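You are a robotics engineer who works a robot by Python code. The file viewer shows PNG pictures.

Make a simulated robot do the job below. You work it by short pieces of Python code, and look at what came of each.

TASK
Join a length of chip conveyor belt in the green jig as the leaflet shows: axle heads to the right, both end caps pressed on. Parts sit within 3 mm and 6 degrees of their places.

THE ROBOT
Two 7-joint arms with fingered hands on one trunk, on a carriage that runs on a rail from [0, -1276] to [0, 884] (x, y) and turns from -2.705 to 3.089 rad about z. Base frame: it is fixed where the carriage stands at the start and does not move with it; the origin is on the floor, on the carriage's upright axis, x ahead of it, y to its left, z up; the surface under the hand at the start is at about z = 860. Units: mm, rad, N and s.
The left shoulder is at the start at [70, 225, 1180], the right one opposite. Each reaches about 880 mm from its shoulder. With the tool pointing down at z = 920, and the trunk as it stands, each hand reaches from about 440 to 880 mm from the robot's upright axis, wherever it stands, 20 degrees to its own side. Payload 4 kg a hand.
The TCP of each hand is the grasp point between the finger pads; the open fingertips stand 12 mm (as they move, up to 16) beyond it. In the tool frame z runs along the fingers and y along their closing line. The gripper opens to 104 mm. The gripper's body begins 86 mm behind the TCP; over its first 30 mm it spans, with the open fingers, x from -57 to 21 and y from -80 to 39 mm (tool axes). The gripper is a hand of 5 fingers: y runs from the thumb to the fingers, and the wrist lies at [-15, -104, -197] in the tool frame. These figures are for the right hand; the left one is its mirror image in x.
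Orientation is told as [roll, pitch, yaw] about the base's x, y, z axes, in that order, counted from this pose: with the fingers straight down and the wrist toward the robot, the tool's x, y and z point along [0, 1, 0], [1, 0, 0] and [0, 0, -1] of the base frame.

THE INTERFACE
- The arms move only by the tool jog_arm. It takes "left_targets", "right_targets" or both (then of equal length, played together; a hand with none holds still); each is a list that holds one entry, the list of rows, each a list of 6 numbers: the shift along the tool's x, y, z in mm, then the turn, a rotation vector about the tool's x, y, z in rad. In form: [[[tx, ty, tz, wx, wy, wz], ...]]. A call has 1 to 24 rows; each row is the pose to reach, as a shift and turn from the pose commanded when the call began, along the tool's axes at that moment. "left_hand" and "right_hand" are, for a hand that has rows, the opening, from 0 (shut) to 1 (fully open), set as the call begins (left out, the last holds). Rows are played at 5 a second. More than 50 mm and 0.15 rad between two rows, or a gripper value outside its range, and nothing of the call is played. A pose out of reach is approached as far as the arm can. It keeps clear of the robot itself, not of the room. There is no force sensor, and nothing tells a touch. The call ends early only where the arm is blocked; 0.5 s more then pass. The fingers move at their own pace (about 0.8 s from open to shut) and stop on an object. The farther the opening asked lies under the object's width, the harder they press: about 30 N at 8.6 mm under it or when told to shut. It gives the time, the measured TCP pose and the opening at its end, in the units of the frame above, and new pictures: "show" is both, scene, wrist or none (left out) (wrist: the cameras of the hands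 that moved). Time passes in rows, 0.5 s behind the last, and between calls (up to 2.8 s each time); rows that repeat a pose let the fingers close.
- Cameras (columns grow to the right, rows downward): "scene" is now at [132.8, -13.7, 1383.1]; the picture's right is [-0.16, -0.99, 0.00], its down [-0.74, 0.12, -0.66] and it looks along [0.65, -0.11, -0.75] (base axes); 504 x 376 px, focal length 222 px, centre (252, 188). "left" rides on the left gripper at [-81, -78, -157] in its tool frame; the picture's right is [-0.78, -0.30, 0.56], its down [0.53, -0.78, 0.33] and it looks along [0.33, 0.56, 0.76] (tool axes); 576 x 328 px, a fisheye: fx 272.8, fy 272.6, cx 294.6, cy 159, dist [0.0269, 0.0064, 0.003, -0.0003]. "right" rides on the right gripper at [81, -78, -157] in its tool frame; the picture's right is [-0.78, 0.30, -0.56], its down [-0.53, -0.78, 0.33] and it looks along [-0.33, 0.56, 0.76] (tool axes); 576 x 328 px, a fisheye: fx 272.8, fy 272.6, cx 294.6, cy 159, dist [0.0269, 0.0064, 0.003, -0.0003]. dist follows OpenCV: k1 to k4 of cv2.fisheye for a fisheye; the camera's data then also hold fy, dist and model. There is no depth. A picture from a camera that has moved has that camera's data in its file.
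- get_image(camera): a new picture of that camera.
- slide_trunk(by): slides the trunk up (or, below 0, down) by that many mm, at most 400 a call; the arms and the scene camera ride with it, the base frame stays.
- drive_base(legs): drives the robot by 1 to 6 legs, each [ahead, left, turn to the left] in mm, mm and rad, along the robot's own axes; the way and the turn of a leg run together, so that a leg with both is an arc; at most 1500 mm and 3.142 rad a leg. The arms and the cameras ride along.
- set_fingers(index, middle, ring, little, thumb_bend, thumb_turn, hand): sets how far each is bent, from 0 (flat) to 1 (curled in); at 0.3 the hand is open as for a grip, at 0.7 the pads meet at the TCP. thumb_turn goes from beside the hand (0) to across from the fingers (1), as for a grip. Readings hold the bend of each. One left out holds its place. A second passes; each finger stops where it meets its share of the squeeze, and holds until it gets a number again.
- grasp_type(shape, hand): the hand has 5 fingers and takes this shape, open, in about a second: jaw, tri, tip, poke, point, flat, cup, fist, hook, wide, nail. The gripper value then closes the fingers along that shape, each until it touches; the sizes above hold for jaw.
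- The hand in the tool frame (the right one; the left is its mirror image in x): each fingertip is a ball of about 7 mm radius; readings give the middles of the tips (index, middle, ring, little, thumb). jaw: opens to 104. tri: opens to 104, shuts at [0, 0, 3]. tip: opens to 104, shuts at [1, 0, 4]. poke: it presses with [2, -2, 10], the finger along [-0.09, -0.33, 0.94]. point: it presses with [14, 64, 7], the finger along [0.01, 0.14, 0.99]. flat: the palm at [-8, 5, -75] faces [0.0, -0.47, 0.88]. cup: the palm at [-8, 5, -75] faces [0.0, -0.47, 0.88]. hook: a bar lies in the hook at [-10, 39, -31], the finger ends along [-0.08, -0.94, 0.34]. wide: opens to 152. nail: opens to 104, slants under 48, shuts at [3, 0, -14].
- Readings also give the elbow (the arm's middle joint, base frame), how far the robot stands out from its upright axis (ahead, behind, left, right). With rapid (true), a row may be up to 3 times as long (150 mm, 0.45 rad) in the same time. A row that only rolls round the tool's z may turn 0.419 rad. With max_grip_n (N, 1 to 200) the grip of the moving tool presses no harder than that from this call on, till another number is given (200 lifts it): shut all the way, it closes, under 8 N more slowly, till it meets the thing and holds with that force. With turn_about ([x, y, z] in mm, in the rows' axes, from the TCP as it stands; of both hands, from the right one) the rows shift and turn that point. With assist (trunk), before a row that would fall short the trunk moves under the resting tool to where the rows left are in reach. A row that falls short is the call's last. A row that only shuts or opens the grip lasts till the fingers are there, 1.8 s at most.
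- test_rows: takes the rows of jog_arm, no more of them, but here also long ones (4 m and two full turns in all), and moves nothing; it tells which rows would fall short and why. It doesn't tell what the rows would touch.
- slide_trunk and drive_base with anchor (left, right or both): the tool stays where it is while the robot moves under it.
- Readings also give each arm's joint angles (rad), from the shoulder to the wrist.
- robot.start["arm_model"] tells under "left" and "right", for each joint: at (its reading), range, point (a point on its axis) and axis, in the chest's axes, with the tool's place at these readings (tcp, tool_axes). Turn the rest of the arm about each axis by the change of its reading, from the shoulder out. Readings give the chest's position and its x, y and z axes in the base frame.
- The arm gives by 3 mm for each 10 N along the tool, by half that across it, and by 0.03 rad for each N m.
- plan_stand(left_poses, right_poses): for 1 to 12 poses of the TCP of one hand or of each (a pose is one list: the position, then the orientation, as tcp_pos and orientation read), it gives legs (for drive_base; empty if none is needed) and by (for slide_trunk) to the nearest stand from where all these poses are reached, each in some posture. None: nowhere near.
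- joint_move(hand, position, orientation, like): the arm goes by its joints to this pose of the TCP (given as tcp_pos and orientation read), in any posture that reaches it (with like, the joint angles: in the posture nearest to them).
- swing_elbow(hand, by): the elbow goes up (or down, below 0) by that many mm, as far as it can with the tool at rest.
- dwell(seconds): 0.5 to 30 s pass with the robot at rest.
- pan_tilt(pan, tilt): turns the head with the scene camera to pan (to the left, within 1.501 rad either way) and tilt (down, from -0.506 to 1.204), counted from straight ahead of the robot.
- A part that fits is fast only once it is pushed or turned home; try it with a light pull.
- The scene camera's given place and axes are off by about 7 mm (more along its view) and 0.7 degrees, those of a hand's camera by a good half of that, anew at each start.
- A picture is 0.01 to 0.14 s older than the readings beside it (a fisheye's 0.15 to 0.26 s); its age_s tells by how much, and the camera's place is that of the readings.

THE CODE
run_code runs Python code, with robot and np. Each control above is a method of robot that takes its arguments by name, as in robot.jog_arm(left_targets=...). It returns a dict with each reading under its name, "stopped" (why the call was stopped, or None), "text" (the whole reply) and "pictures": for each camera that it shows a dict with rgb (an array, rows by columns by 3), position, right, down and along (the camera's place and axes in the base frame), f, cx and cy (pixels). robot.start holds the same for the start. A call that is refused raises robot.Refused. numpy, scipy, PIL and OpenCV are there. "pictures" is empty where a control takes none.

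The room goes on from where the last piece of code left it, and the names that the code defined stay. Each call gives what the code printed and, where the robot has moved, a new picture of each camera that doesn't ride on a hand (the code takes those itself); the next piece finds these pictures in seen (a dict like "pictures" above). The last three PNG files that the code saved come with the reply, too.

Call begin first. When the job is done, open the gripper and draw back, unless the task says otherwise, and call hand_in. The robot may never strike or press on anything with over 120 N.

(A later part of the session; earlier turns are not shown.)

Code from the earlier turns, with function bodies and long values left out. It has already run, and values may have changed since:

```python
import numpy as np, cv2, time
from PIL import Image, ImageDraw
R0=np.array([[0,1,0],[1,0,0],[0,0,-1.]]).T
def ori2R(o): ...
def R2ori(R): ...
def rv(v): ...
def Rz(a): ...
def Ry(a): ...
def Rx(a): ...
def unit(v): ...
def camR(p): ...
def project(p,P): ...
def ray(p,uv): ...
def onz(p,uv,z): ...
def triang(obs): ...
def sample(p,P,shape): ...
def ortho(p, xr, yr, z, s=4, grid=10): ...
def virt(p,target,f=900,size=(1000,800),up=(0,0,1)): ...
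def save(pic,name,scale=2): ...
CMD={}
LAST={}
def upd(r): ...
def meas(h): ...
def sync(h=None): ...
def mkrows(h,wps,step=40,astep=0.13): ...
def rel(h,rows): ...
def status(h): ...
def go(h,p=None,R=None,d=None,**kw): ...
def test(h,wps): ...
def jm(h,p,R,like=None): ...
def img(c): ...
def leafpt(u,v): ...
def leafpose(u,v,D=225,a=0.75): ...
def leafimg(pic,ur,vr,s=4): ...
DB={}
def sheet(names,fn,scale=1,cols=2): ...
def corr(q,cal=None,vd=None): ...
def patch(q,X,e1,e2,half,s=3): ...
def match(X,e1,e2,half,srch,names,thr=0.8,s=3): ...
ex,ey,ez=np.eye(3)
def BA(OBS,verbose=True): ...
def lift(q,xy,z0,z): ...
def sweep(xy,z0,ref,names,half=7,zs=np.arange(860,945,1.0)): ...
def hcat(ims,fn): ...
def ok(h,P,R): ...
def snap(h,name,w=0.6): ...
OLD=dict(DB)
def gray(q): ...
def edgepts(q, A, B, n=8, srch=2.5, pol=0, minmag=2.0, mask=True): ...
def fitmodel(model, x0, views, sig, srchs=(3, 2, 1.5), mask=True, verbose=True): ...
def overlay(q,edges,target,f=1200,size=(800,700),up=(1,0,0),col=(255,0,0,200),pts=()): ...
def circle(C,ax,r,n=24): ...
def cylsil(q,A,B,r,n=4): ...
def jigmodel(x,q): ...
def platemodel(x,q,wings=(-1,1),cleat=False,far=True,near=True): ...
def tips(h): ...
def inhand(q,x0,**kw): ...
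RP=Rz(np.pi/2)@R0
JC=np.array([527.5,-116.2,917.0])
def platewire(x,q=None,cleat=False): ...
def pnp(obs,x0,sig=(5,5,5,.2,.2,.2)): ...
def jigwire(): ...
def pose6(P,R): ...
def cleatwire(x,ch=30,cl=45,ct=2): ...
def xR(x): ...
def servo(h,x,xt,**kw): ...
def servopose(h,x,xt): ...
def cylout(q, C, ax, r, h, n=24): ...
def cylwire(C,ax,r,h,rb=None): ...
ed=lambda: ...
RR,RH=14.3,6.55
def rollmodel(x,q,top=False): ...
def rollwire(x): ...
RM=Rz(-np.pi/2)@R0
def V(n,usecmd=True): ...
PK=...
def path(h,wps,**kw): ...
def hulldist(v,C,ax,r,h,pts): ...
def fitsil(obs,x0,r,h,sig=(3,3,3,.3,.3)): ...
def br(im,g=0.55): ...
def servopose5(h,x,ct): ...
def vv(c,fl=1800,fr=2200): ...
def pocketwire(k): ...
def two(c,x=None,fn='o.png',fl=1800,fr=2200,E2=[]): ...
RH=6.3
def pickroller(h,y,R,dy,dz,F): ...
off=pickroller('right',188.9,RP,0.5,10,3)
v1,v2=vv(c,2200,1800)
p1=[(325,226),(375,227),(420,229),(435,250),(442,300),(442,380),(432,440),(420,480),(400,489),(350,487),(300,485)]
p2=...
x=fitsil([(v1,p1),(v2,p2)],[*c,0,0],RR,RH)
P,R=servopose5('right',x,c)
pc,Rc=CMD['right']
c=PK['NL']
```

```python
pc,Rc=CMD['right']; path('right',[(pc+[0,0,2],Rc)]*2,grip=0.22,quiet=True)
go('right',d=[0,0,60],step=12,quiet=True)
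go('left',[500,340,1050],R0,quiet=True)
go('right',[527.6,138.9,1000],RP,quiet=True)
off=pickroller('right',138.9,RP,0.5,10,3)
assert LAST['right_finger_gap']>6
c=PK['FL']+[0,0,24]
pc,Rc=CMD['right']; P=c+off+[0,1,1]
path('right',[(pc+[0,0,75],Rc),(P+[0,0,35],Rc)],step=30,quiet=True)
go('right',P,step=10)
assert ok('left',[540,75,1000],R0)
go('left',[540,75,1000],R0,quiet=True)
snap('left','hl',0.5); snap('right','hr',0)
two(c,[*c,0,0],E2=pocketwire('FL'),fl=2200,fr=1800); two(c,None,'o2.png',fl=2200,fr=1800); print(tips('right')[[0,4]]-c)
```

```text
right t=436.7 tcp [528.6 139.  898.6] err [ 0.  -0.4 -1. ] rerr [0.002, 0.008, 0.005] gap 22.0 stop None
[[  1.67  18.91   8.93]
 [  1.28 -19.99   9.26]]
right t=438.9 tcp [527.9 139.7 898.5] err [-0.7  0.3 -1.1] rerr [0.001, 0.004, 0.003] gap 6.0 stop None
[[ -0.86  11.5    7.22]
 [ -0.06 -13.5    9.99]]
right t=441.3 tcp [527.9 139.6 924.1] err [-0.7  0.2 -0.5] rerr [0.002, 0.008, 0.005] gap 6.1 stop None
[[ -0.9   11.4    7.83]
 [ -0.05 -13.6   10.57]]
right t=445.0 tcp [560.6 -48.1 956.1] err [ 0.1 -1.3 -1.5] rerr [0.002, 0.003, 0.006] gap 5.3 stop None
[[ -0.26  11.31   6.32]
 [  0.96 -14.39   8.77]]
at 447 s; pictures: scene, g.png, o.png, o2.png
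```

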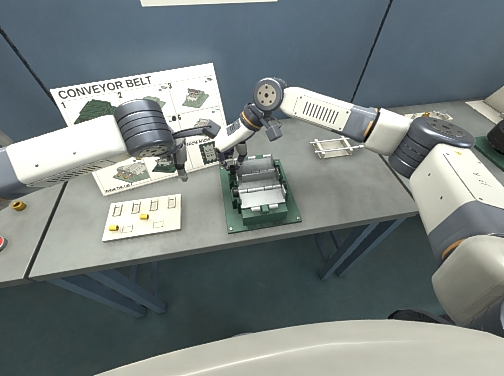

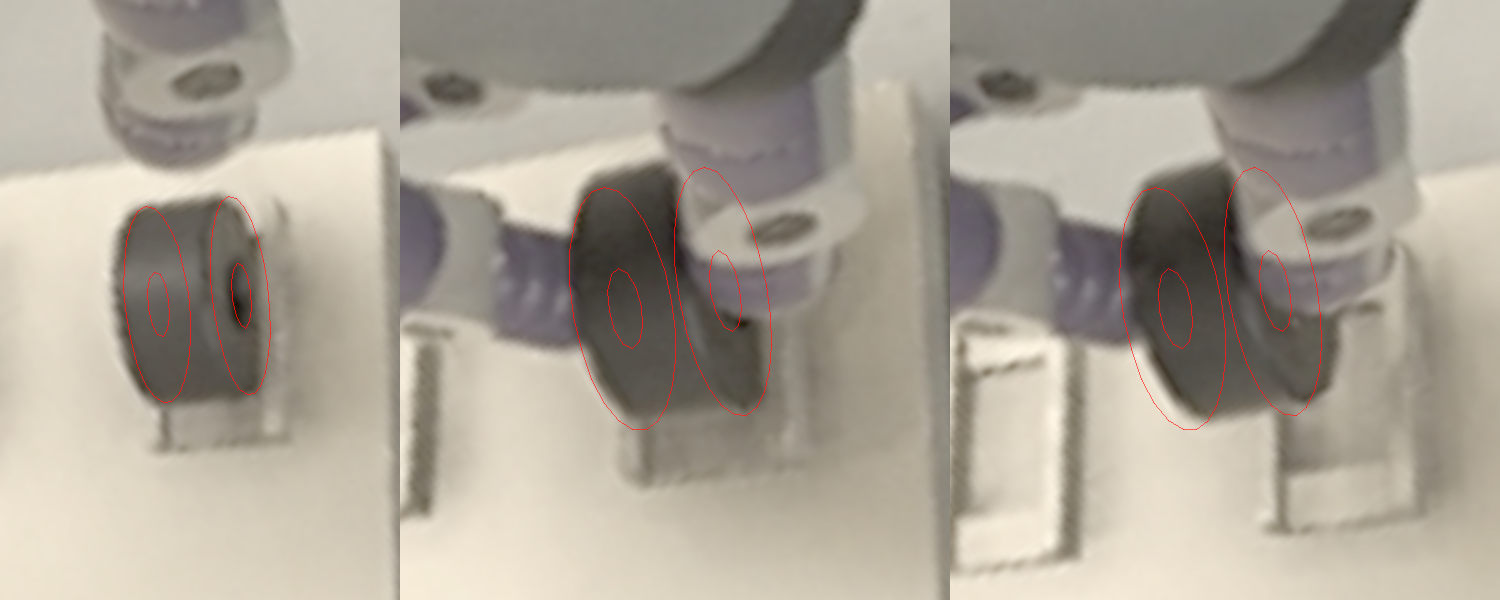

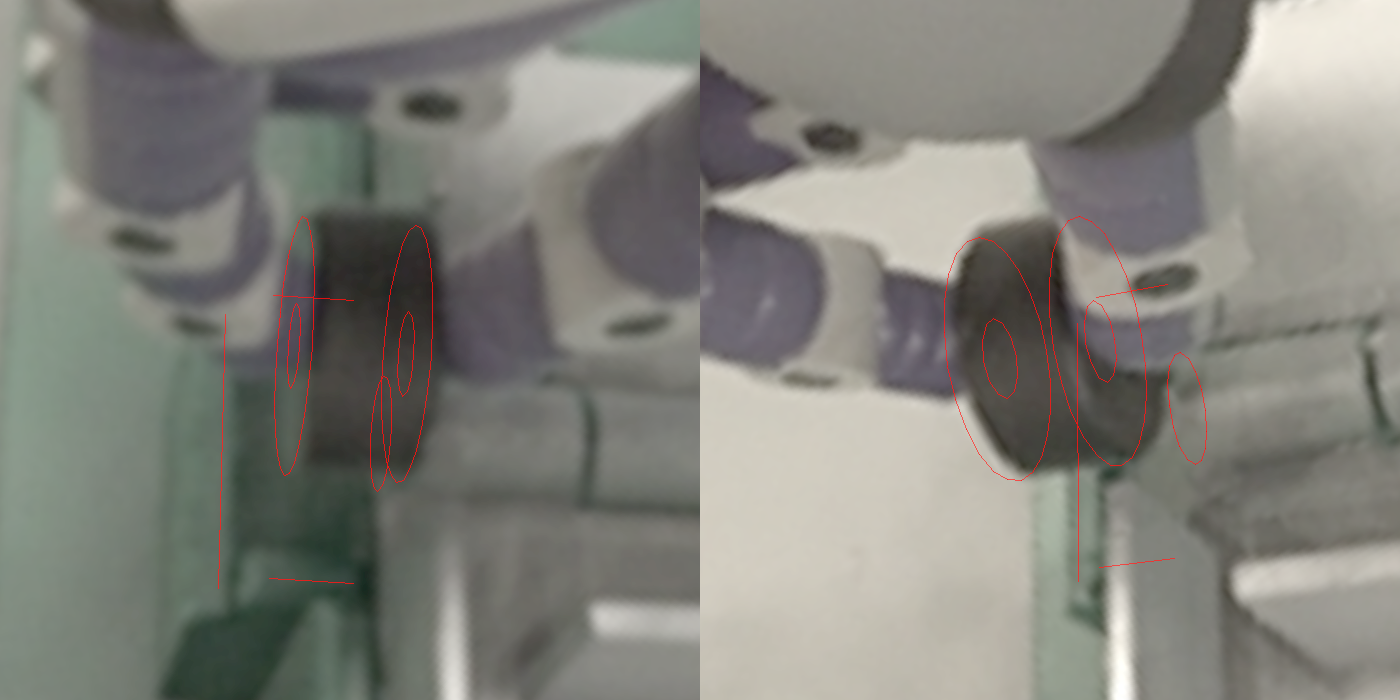

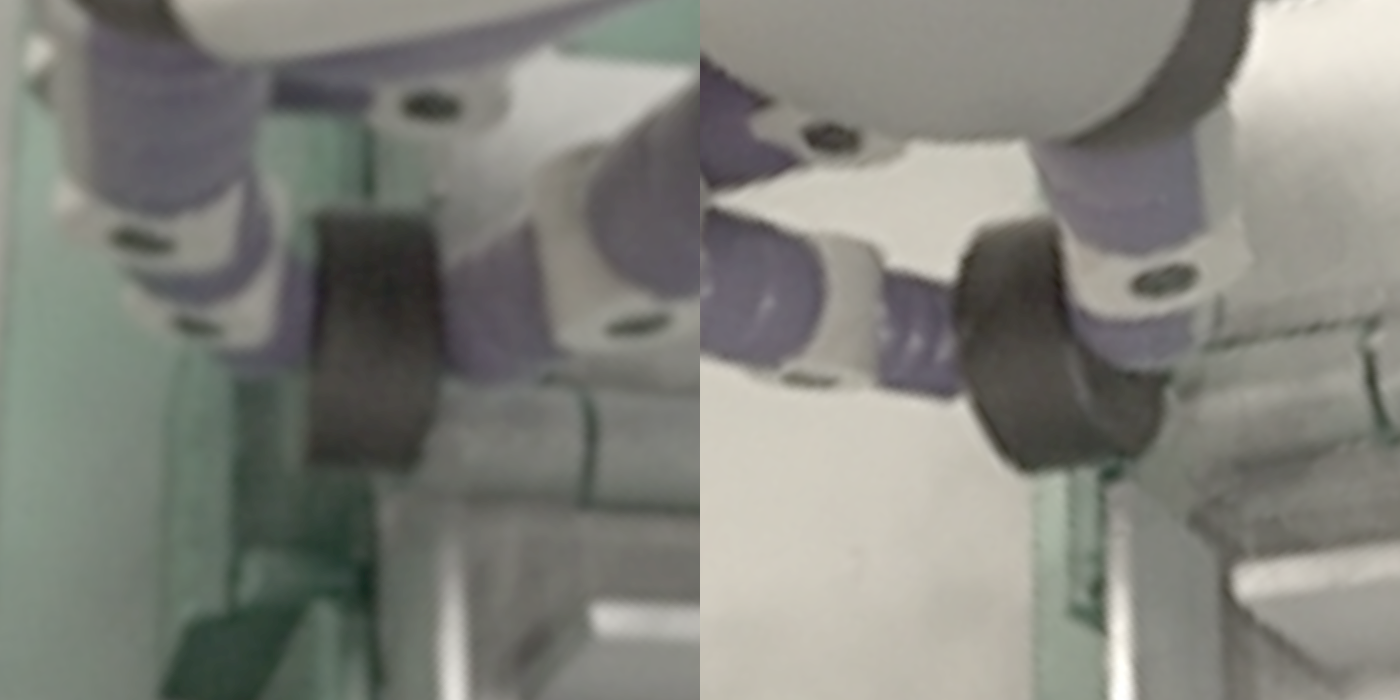

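```python
v1,v2=vv(c,2200,1800)
p1=[(325,211),(375,212),(420,215),(436,240),(443,300),(440,380),(431,430),(420,462),(400,470),(350,467),(312,463)]
p2=[(a-700,b) for a,b in [(1045,218),(1010,223),(982,234),(962,265),(955,310),(965,370),(982,415),(1008,456),(1035,473),(1080,467),(1125,456),(1155,435),(1168,395)]]
x=fitsil([(v1,p1),(v2,p2)],[*c,0,0],RR,RH)
print((tips('right')[[0,4]]-x[:3])@Rz(x[3])@Rx(x[4]))
x[3]*=0.7
c=PK['FL']+[0,-0.7,9]
P,R=servopose5('right',x,c)
path('right',[(P+[0,0,12],R),(P,R)],step=3,astep=0.04)
snap('left','hl',0.5); snap('right','hr',0); status('right')
two(c,[*c,0,0],E2=pocketwire('FL'),fl=2200,fr=1800); two(c,None,'o2.png',fl=2200,fr=1800); print(tips('right')[[0,4]])
```

```text
pose [561.   -50.   942.18] [ 0.33 -2.65] sd [0.18 0.23 0.32] [1.06 1.19] rms mm 0.258
[[ -1.69  12.67   7.74]
 [ -0.62 -13.12   8.99]]
right t=448.9 tcp [558.8 -45.9 941.9] err [-0.21  0.61 -1.65] rerr [-0.001, 0.003, -0.001] gap 6.3 stop None
right t=449.4 tcp [558.7 -45.8 942.2] err [-0.31  0.71 -1.35] rerr [0.003, 0.003, 0.0] gap 6.2 stop None
[[557.62 -35.26 937.61]
 [558.63 -61.05 938.85]]
at 449 s; pictures: scene, o.png, o2.png
```

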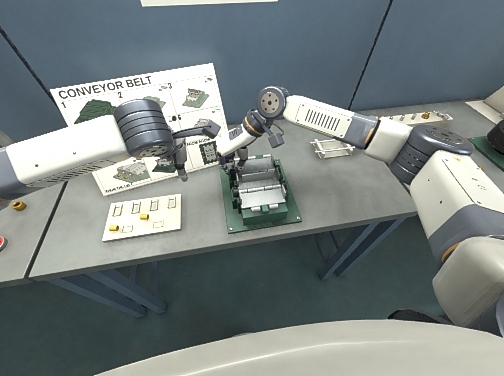

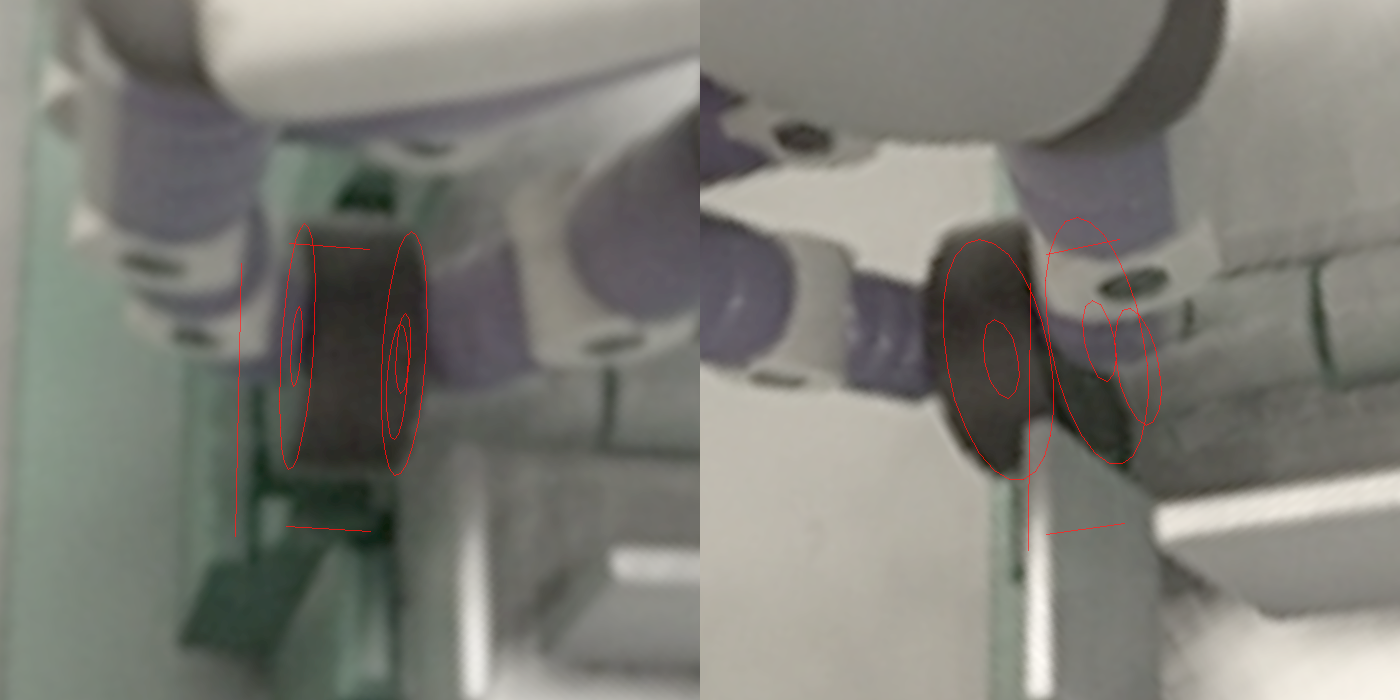

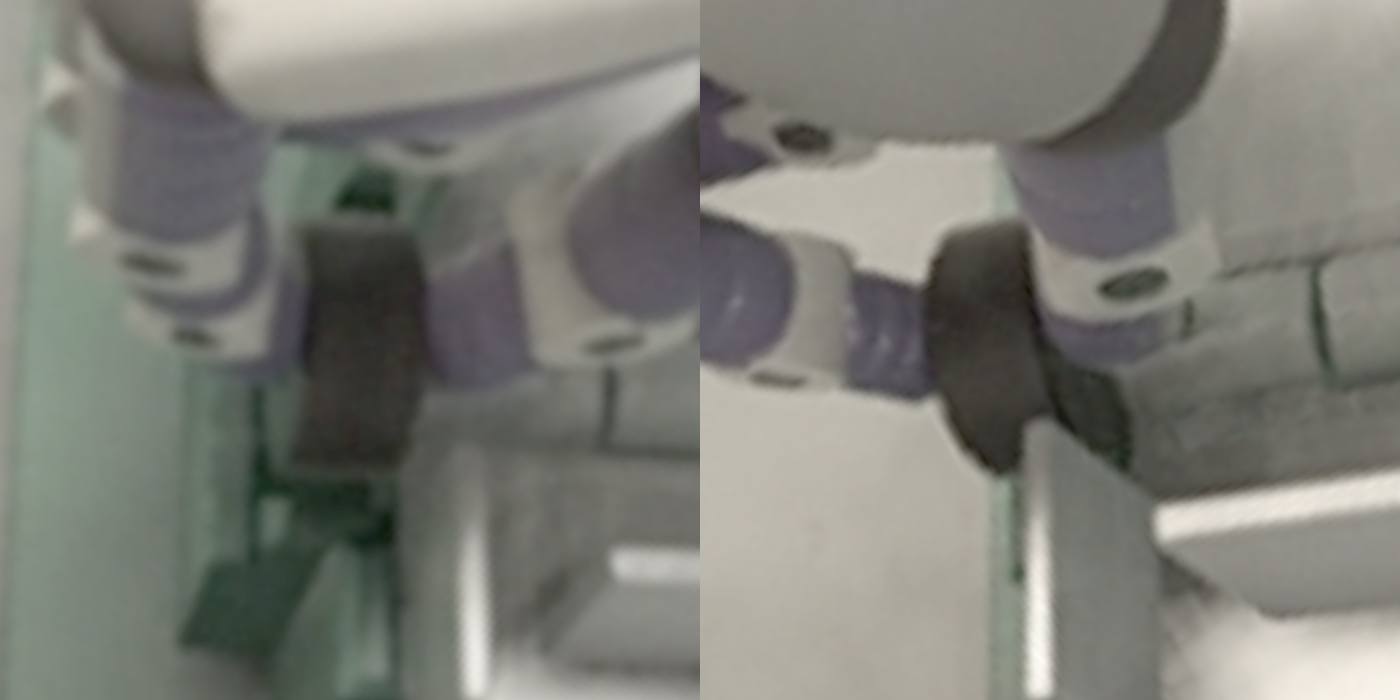

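```python
pc,Rc=CMD['right']
go('right',pc+[0.5,-1.1,-3.3],Rz(0.01)@Rx(-0.02)@Rc,step=1.5,quiet=True)
upd(robot.dwell(seconds=0.5)); status('right')
pc,Rc=CMD['right']; path('right',[(pc,Rc)]*3,grip=0.16)
snap('left','hl',0.5); snap('right','hr',0)
c=PK['FL']
two(c,[*c,0,0],E2=pocketwire('FL'),fl=2200,fr=1800); two(c,None,'o2.png',fl=2200,fr=1800); print(tips('right')[[0,4]])
```

```text
right t=450.8 tcp [558.4 -48.3 940.3] err [-1.11 -0.69  0.05] rerr [0.003, -0.003, 0.008] gap 6.2 stop None
right t=452.3 tcp [558.2 -48.1 940.2] err [-1.31 -0.49 -0.05] rerr [0.003, -0.003, 0.008] gap 14.3 stop None
[[557.82 -32.88 935.59]
 [558.55 -68.11 936.68]]
at 453 s; pictures: scene, o.png, o2.png
```

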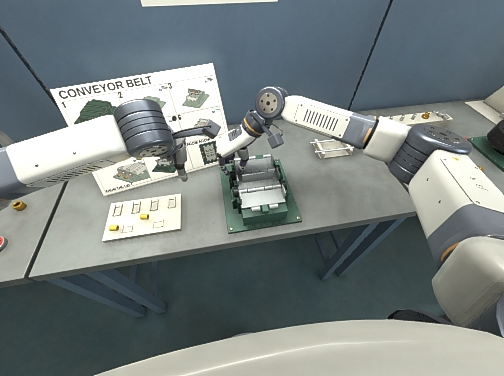

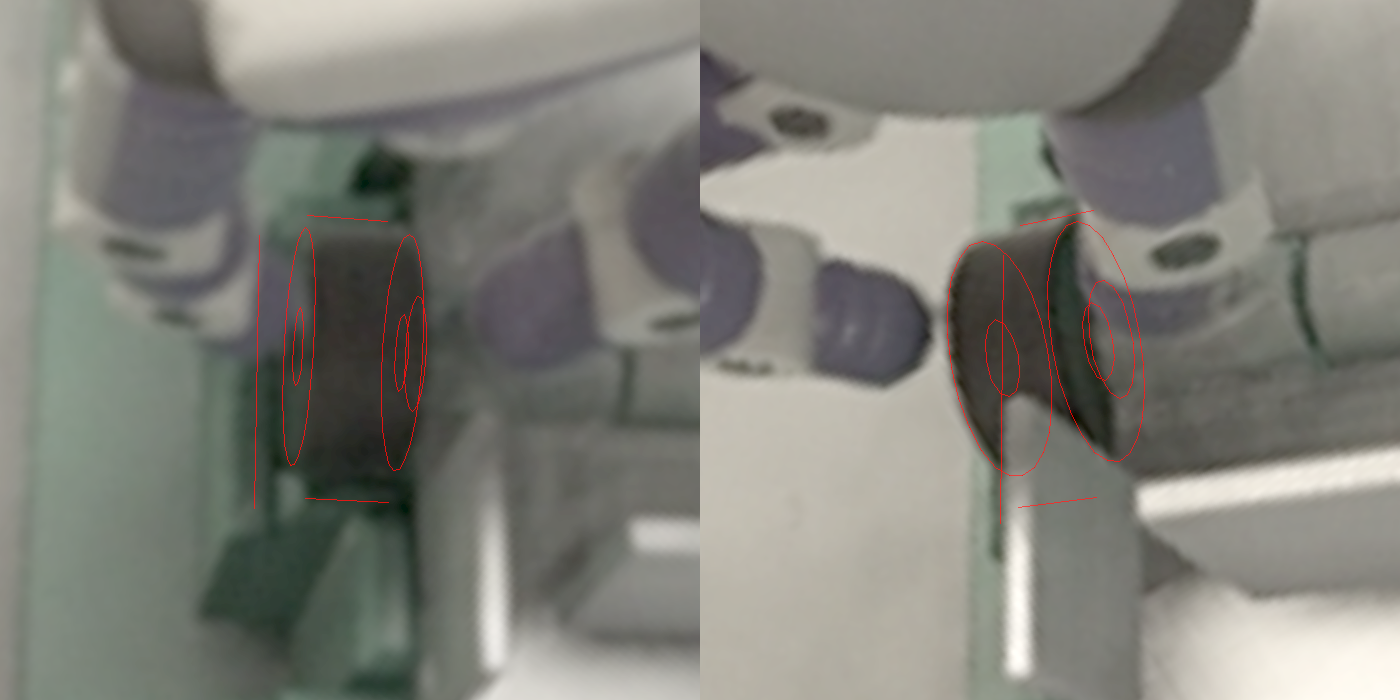

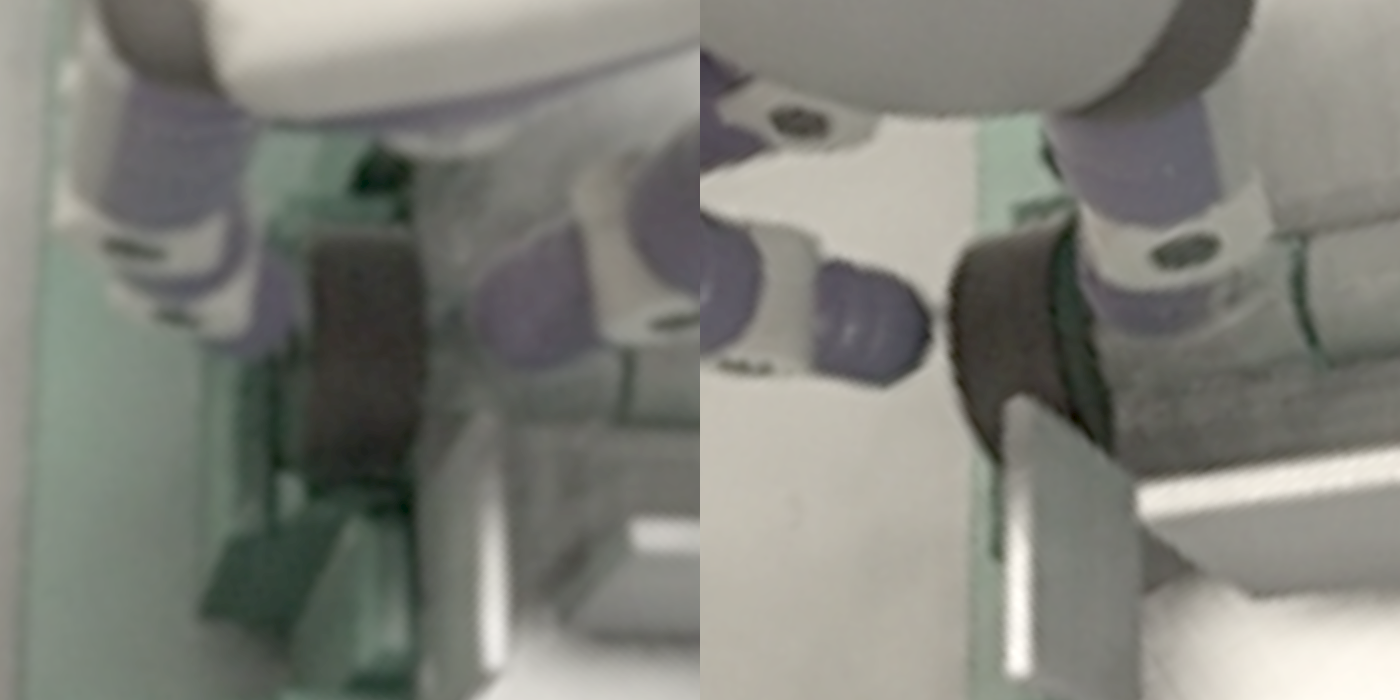

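```python
pc,Rc=CMD['right']; path('right',[(pc+[0,0,2],Rc)]*2,grip=0.22,quiet=True)
go('right',d=[0,0,65],step=12,quiet=True)
go('right',[560,-220,1000],Rz(0.3)@R0,quiet=True); snap('right','i3')
RSL=Rz(-np.pi/2)@Ry(-0.7)@R0
assert ok('left',[600,30,965],RSL)
go('left',[560,80,1000],Rz(-0.8)@R0,quiet=True); go('left',[600,30,965],RSL,quiet=True); snap('left','s2')
allr=lambda:[e for k in PK for e in rollwire([*PK[k],0,0])]
hcat([br(overlay(V('i3'),allr(),JC,900,(800,700))),br(overlay(V('s2'),allr(),[527,-42,919],1300,(800,700),up=(0,0,1)))],'o.png')
upd(robot.grasp_type(shape='jaw',hand='right'))
for nm,P,R in [('x1',[650,-560,975],Rz(-0.3)@R0),('x2',[690,-470,975],Rz(0.7)@R0),('x3',[610,-450,965],Rz(-0.7)@R0)]:
    if ok('right',P,R): go('right',P,R,quiet=True,grip=0.25); snap('right',nm)
S=Image.new('RGB',(1320,1500))
for i,n in enumerate(['x1','x2','x3']): S.paste(ortho(V(n),(620,705),(-540,-320),895,6,10),(0,500*i))
S.save('o2.png')
```

```text
at 473 s; pictures: scene, o.png, o2.png
```

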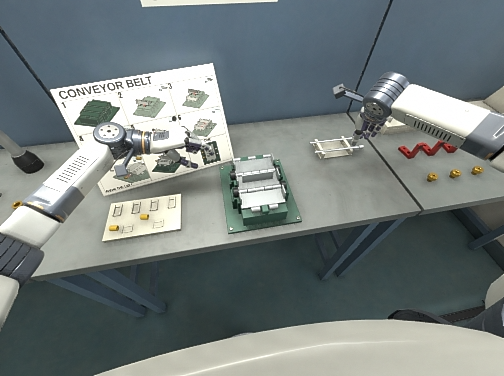

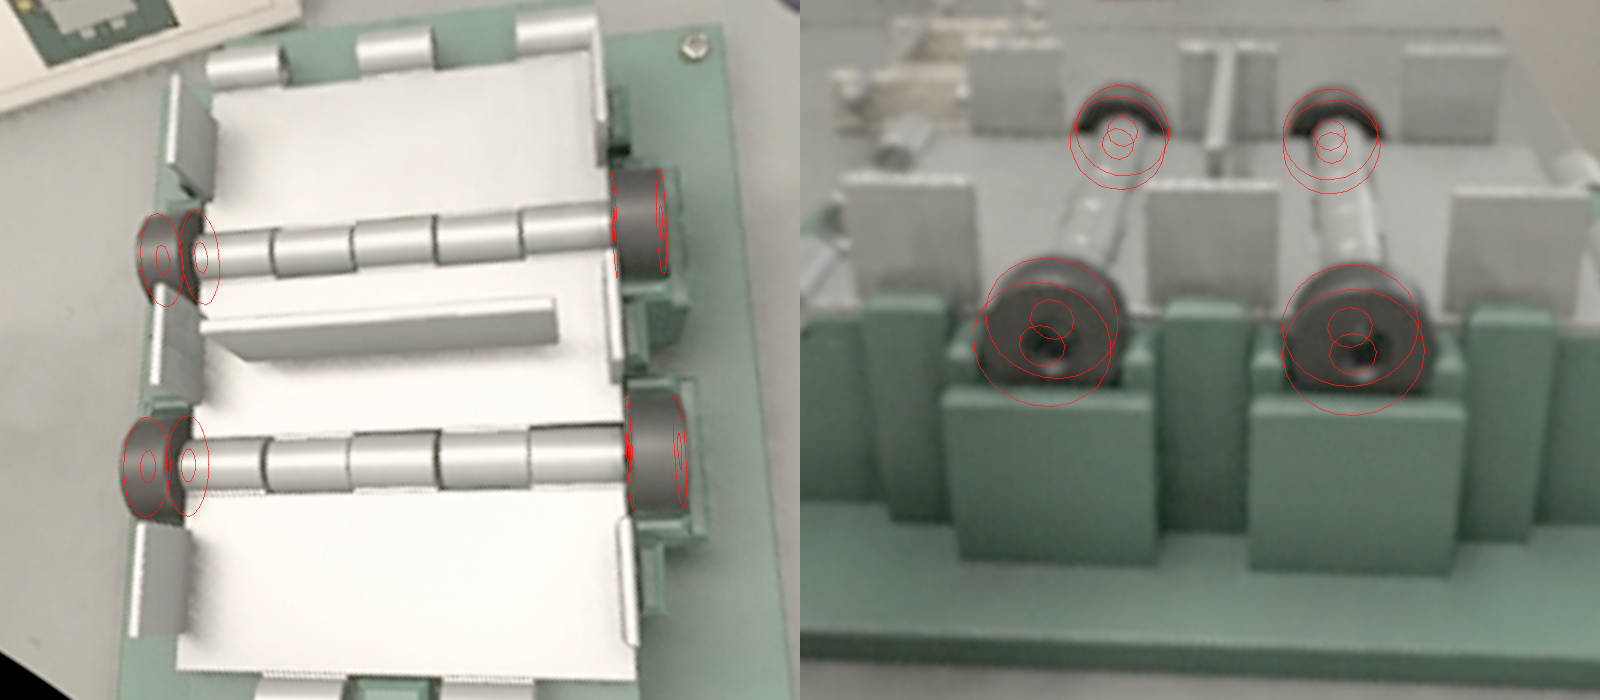

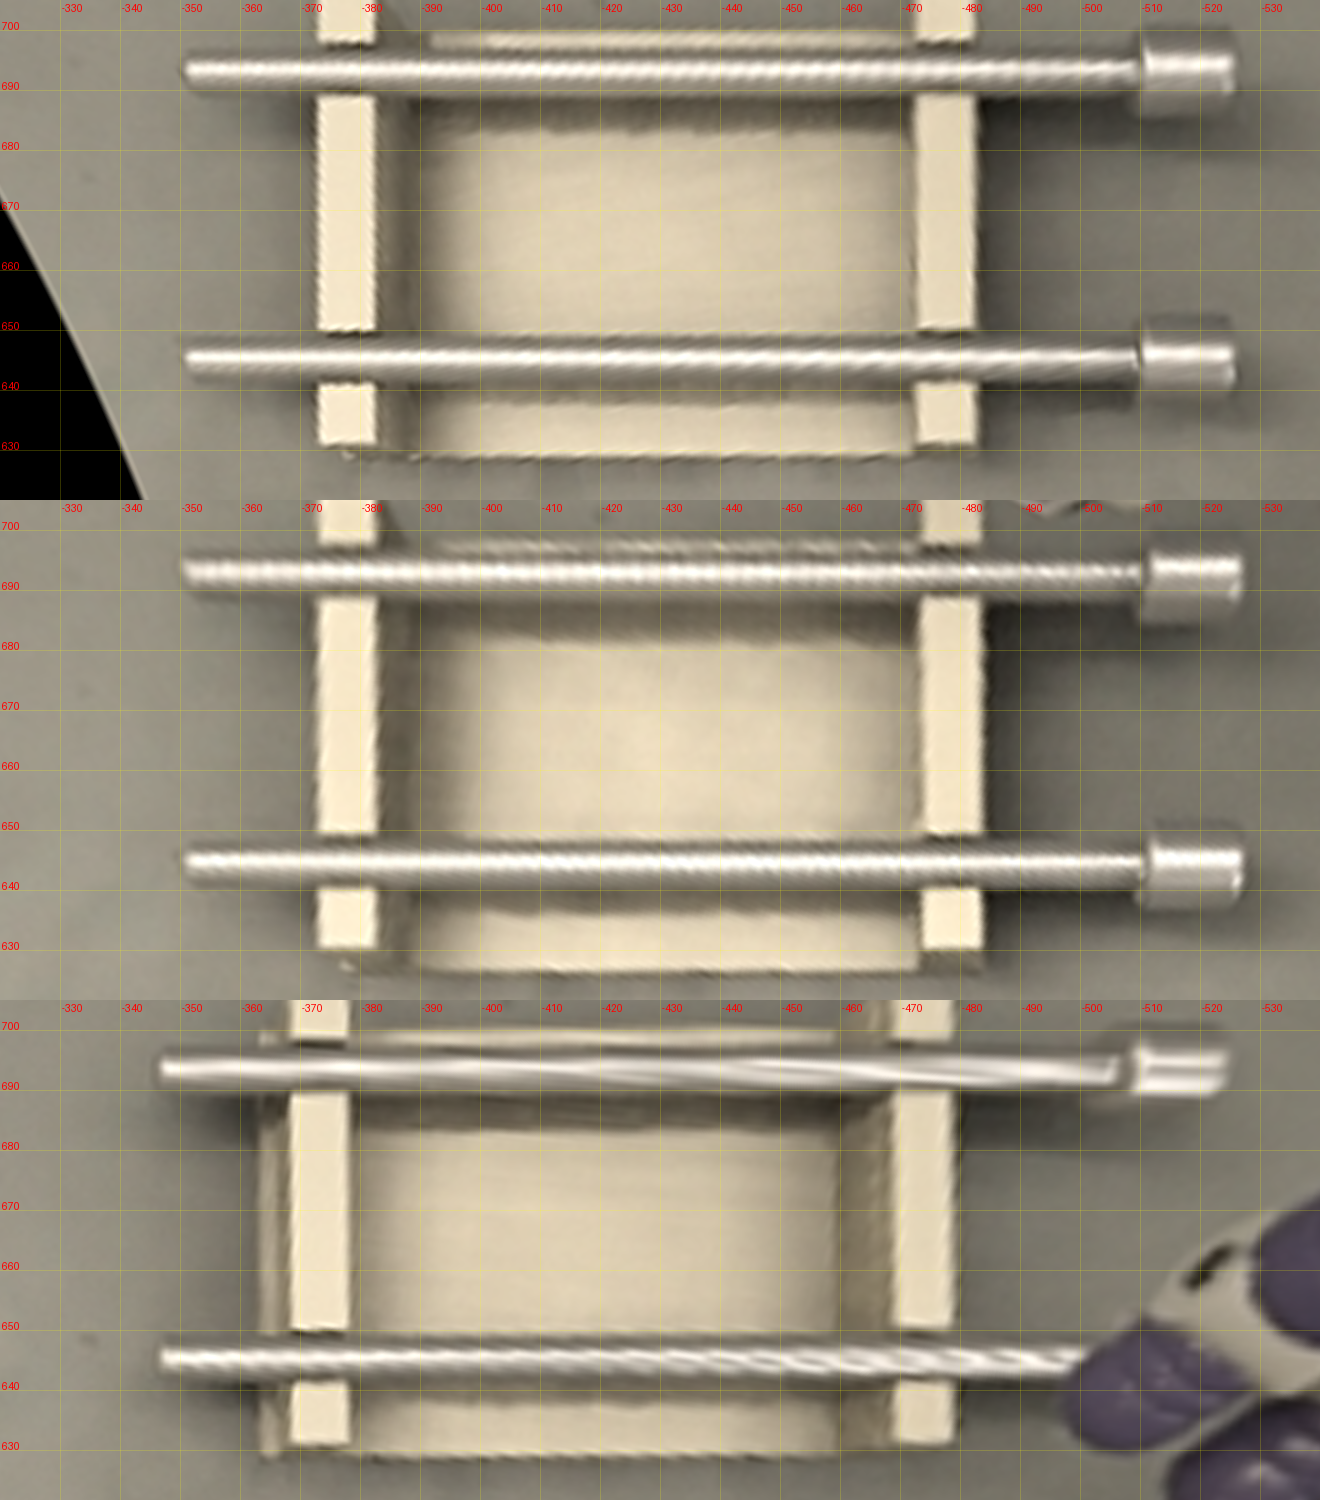

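```python
def o2uv(n,xy,z=895): return (V(n),project(V(n),[xy[0],xy[1],z])[0])
print('rack near corner',triang([o2uv('x1',(631,-372.7)),o2uv('x2',(630.4,-372.7)),o2uv('x3',(631,-368.5))]))
print('rack corner r',triang([o2uv('x1',(631,-482.6)),o2uv('x2',(630.4,-483.8)),o2uv('x3',(631,-478.8))]))
print('tip near',triang([o2uv('x1',(645.3,-350.7)),o2uv('x2',(644.7,-350.7)),o2uv('x3',(645.3,-346.5))]))
print('tip far',triang([o2uv('x1',(693.3,-350.7)),o2uv('x2',(693,-350.5)),o2uv('x3',(693.5,-346.5))]))
q=dict(OLD['r6']); 
hcat([br(overlay(V('a4'),[],[660,-430,885],1500,(1000,600),up=(0,0,1)),0.9)],'o.png')
q=DB['g']
S=Image.new('RGB',(1320,1500))
for i,n in enumerate(['x1','x2','x3']): S.paste(ortho(V(n),(620,705),(-540,-320),887,6,10),(0,500*i))
S.save('o2.png')
```

```text
rack near corner (array([ 632.12, -369.64,  886.57]), [array([ 0.1, -0. ]), array([-0.1, -0. ]), array([ 0. , -0.1])])
rack corner r (array([ 632.12, -484.03,  886.53]), [array([0.7, 0.1]), array([-0.4, -0.6]), array([ 0. , -0.1])])
tip near (array([ 646.94, -346.83,  886.5 ]), [array([ 0.1, -0. ]), array([-0.1, -0. ]), array([ 0. , -0.1])])
tip far (array([ 696.74, -346.83,  886.75]), [array([ 0. , -0.2]), array([-0.2,  0.1]), array([0., 0.])])
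at 473 s; pictures: o.png, o2.png
```

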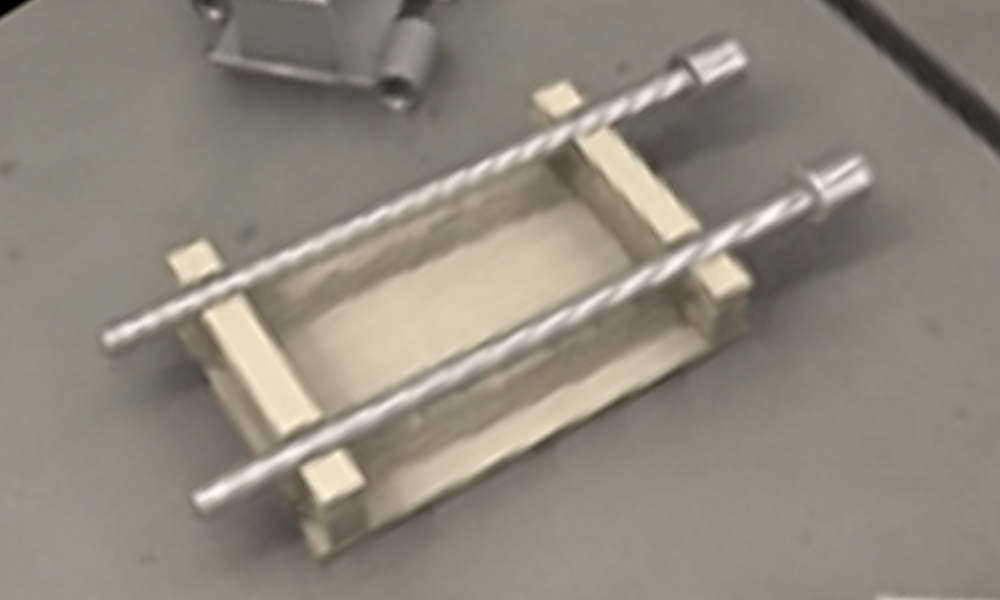

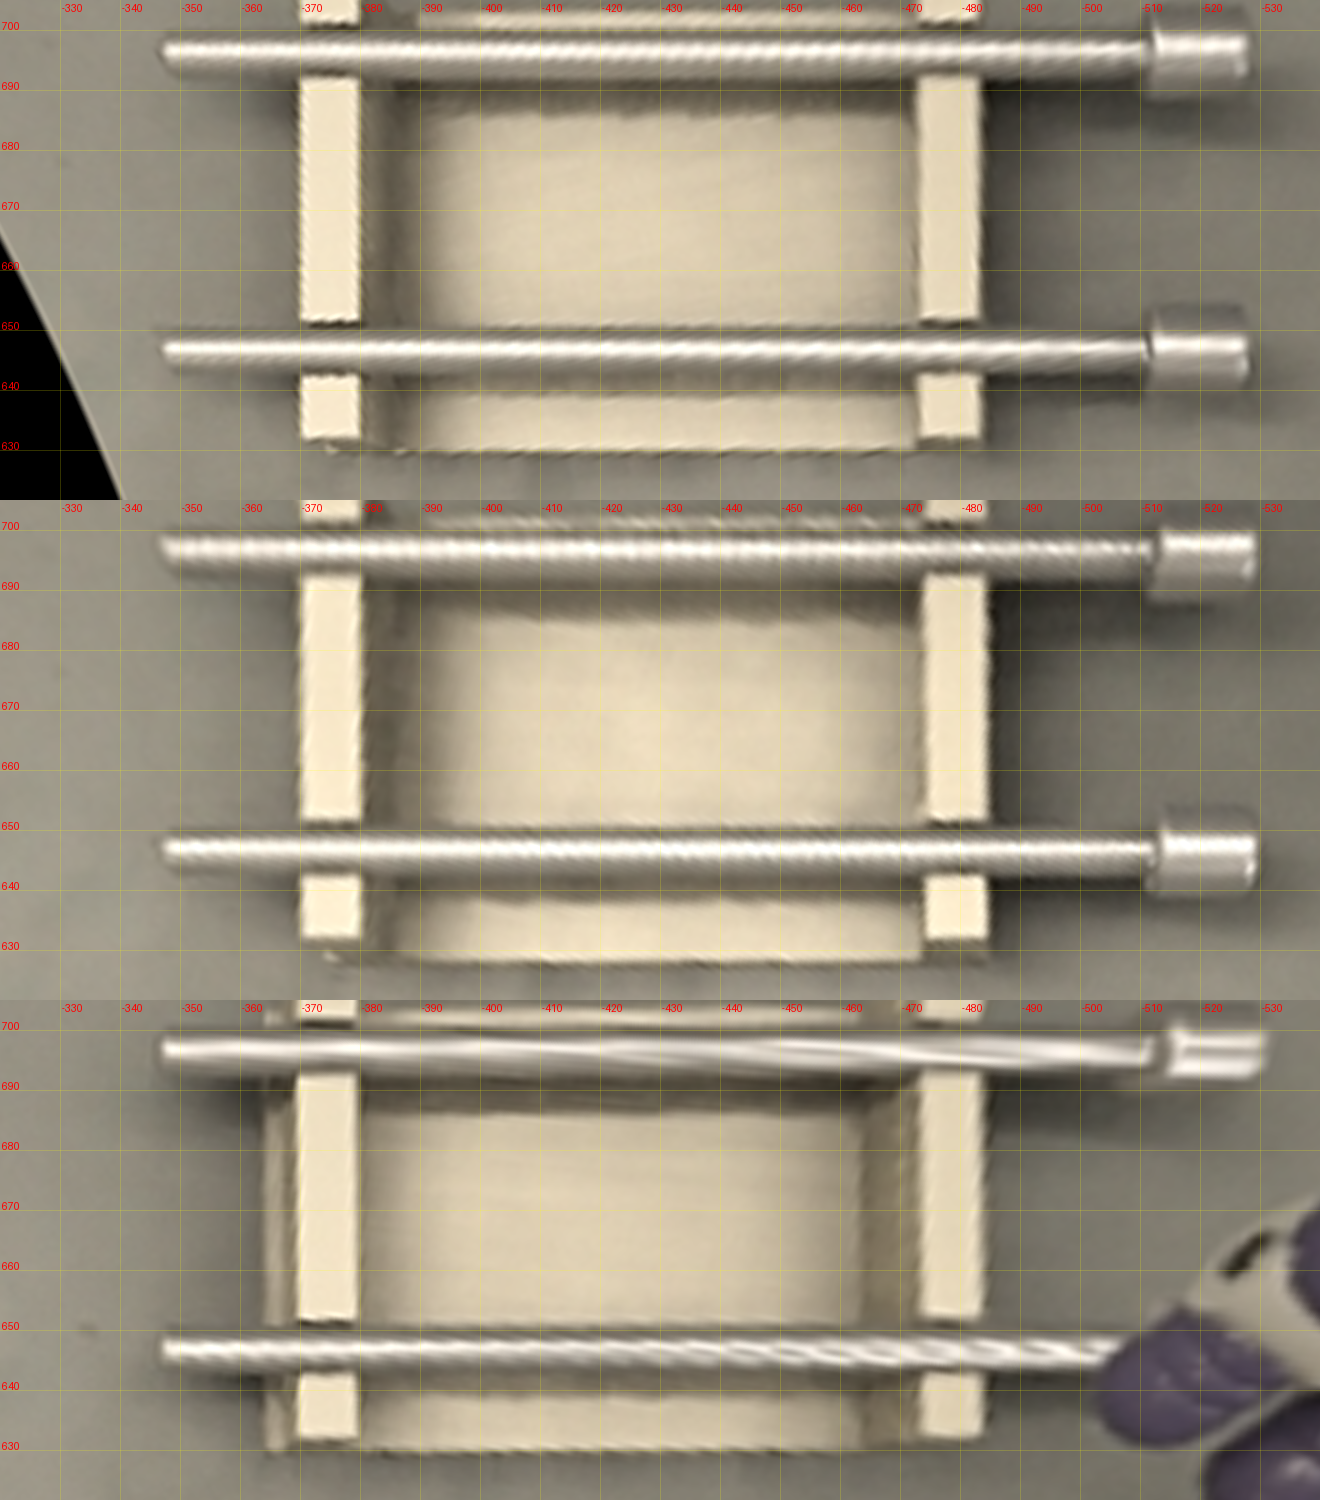

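```python
go('left',[600,110,1010],RSL,quiet=True)
upd(robot.grasp_type(shape='tri',hand='right'))
go('right',[560,-250,1070],R0,grip=0.08,quiet=True)
assert ok('right',[520,-10,1070],R0)
go('right',[520,-10,1070],R0,quiet=True)
snap('left','side'); print(LAST['right_fingertips'],LAST['right_finger_gap'],V('side')['position'])
P,R=meas('right'); T=tips('right')
br(overlay(V('side'),[e for t in T[[0,1,4]] for e in circle(t,ey,7)],P+[0,0,25],2600,(1000,900),up=(0,0,1),pts=[P]),0.8).save('o.png')
```

```text
[[9.4, 11.1, 4.6], [-9.7, 10.2, 4.4], [-24.6, -7.5, -55.3], [-37.5, -7.4, -61.8], [-0.3, -12.1, 3.5]] 7.1 [ 513.18  273.54 1083.23]
at 480 s; pictures: scene, o.png
```

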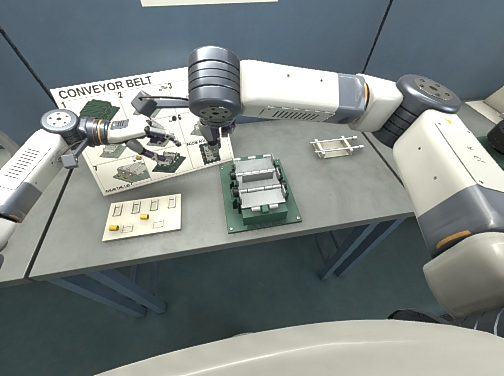

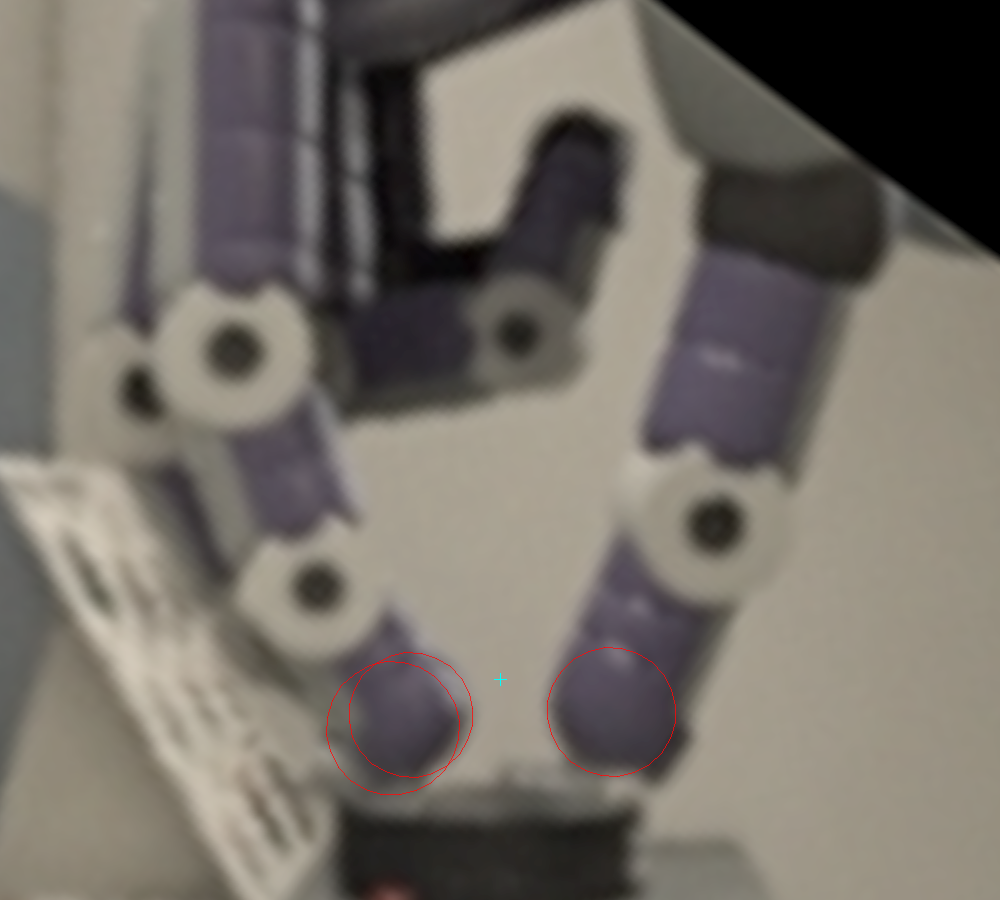

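```python
vs=[V(n) for n in ['x1','x2','x3','a1','a3','a4','C2']]
for x0 in (646.8,696.8):
    f=lambda x,q:cylsil(q,np.array([x[0],-385,x[1]]),np.array([x[0],-470,x[1]]),x[2],14)+cylsil(q,np.array([x[0],-371,x[1]]),np.array([x[0],-379,x[1]]),x[2],3)+cylsil(q,np.array([x[0],-514,x[1]]),np.array([x[0],-526,x[1]]),x[3],5)
    xa=fitmodel(f,[x0,884.5,4,7],vs[:6],[1,2,.3,.5],srchs=(1.5,1.2,1))
def axwire(tip,ax,q=None):
    ax=unit(ax); tip=np.array(tip,float); E=circle(tip,ax,4,12)+circle(tip-ax*164.5,ax,7,12)+circle(tip-ax*181,ax,7,12)
    if q is not None: E+=cylsil(q,tip,tip-ax*164.5,4)
    return E
S=Image.new('RGB',(1500,1350))
for i,n in enumerate(['x1','a1','a4']):
    q=V(n); S.paste(br(overlay(q,axwire([646.8,-347,884.5],ey,q)+axwire([696.8,-347,884.5],ey,q),[665,-437,885],7*np.linalg.norm(q['position']-[665,-437,885]),(1500,450)),0.9),(0,450*i))
S.save('o.png')
```

```text
fit [647.57, 884.101, 3.824, 7.468] 
 sd [0.093, 0.186, 0.055, 0.095] n 130 med px 0.23
fit [697.533, 884.351, 3.865, 7.471] 
 sd [0.111, 0.193, 0.048, 0.084] n 152 med px 0.29
at 480 s; pictures: o.png
```

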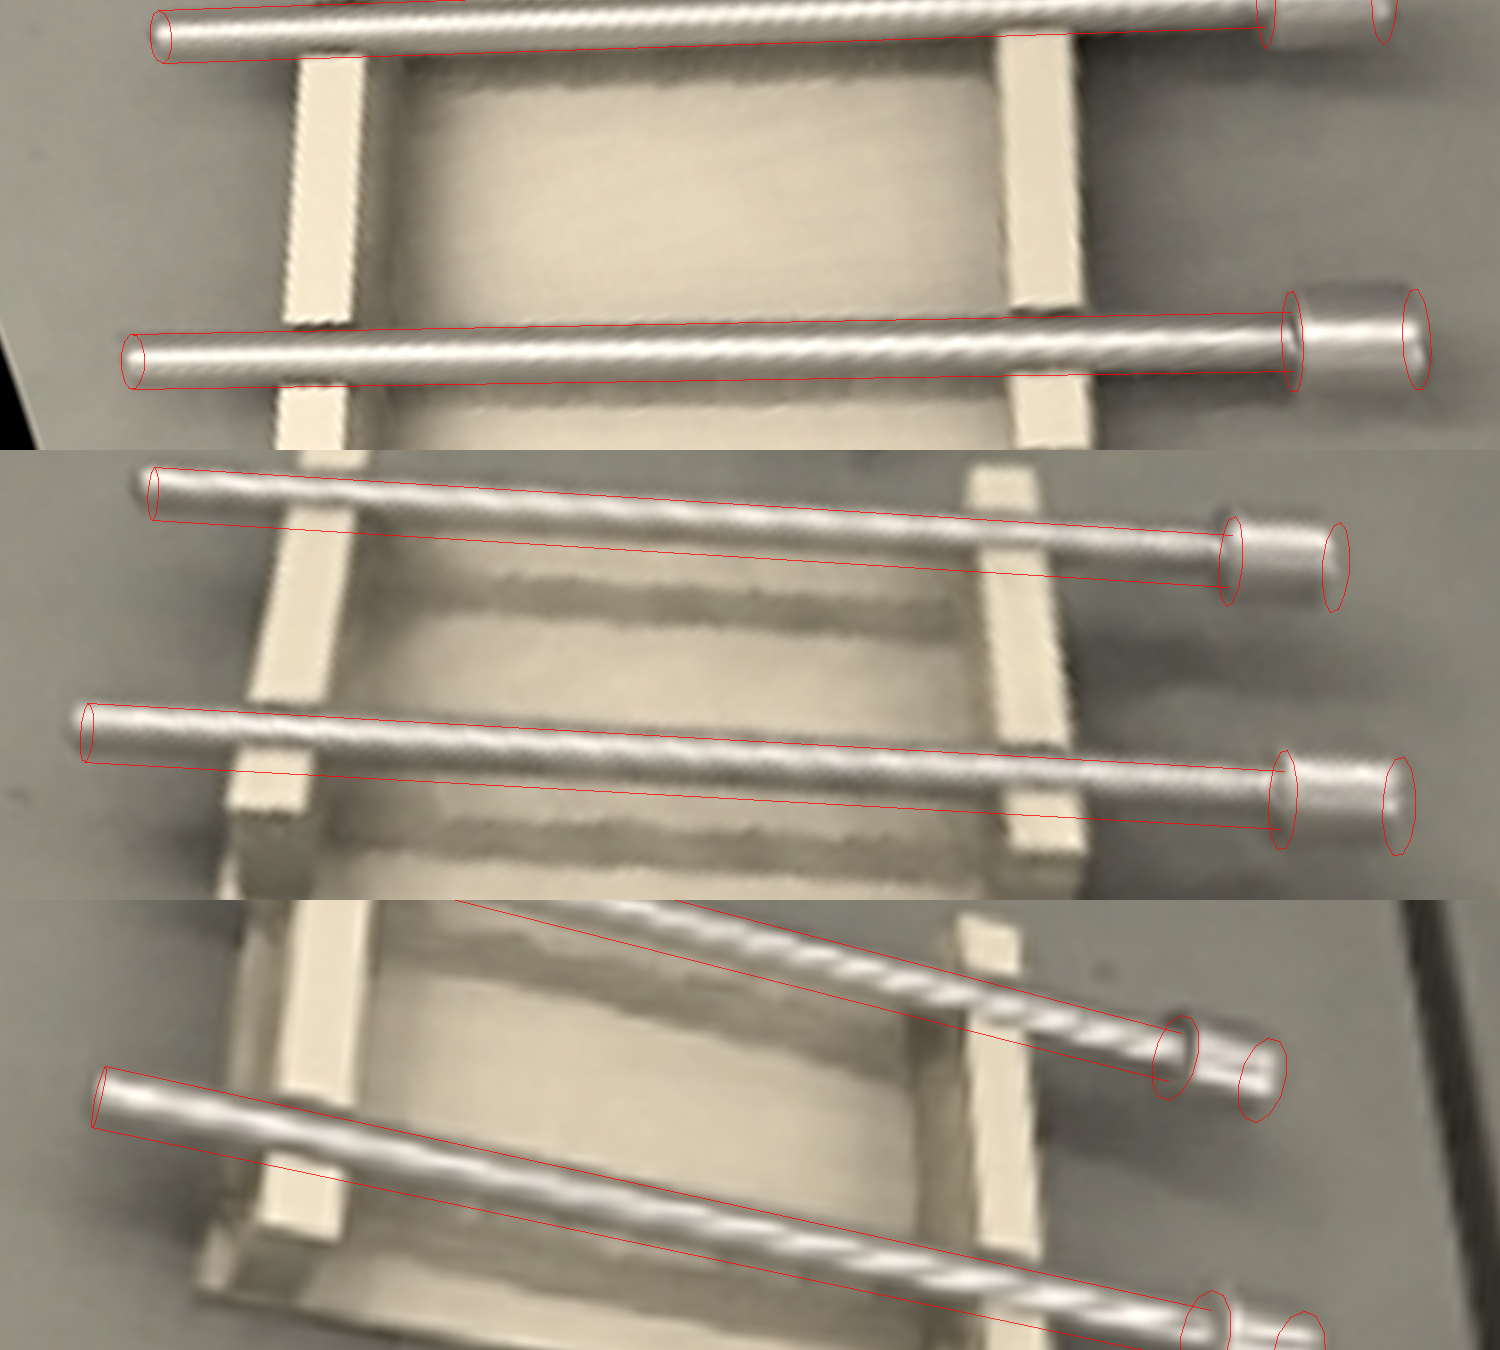

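```python
go('right',[520,-300,1080],R0,quiet=True)
go('left',[520,150,1070],RM,quiet=True)
r=upd(robot.drive_base(legs=[[0,-110,0],[0,0,-0.25]])); sync(); print(r['robot x, y, heading'],r['stopped'],CMD['left'][0],CMD['right'][0])
print(ok('left',[700,-170,1000],RM))
test('right',[([647.4,-452,950],R0),([647.4,-452,887],R0),([697.4,-452,887],R0),([496,-310,921],R0),([496,-210,921],R0)])
```

```text
[-0.9, -114.8, -0.244] None [ 542.2  -91.  1068.7] [ 432.9 -529.7 1076.9]
True
every row is in reach
right fingertips at the last pose, as now bent (base frame): [[507.0, -201.0, 919.0], [507.0, -219.0, 919.0], [489.0, -235.0, 978.0], [488.0, -247.0, 985.0], [484.0, -209.0, 920.0]]
at 487 s; pictures: scene
```

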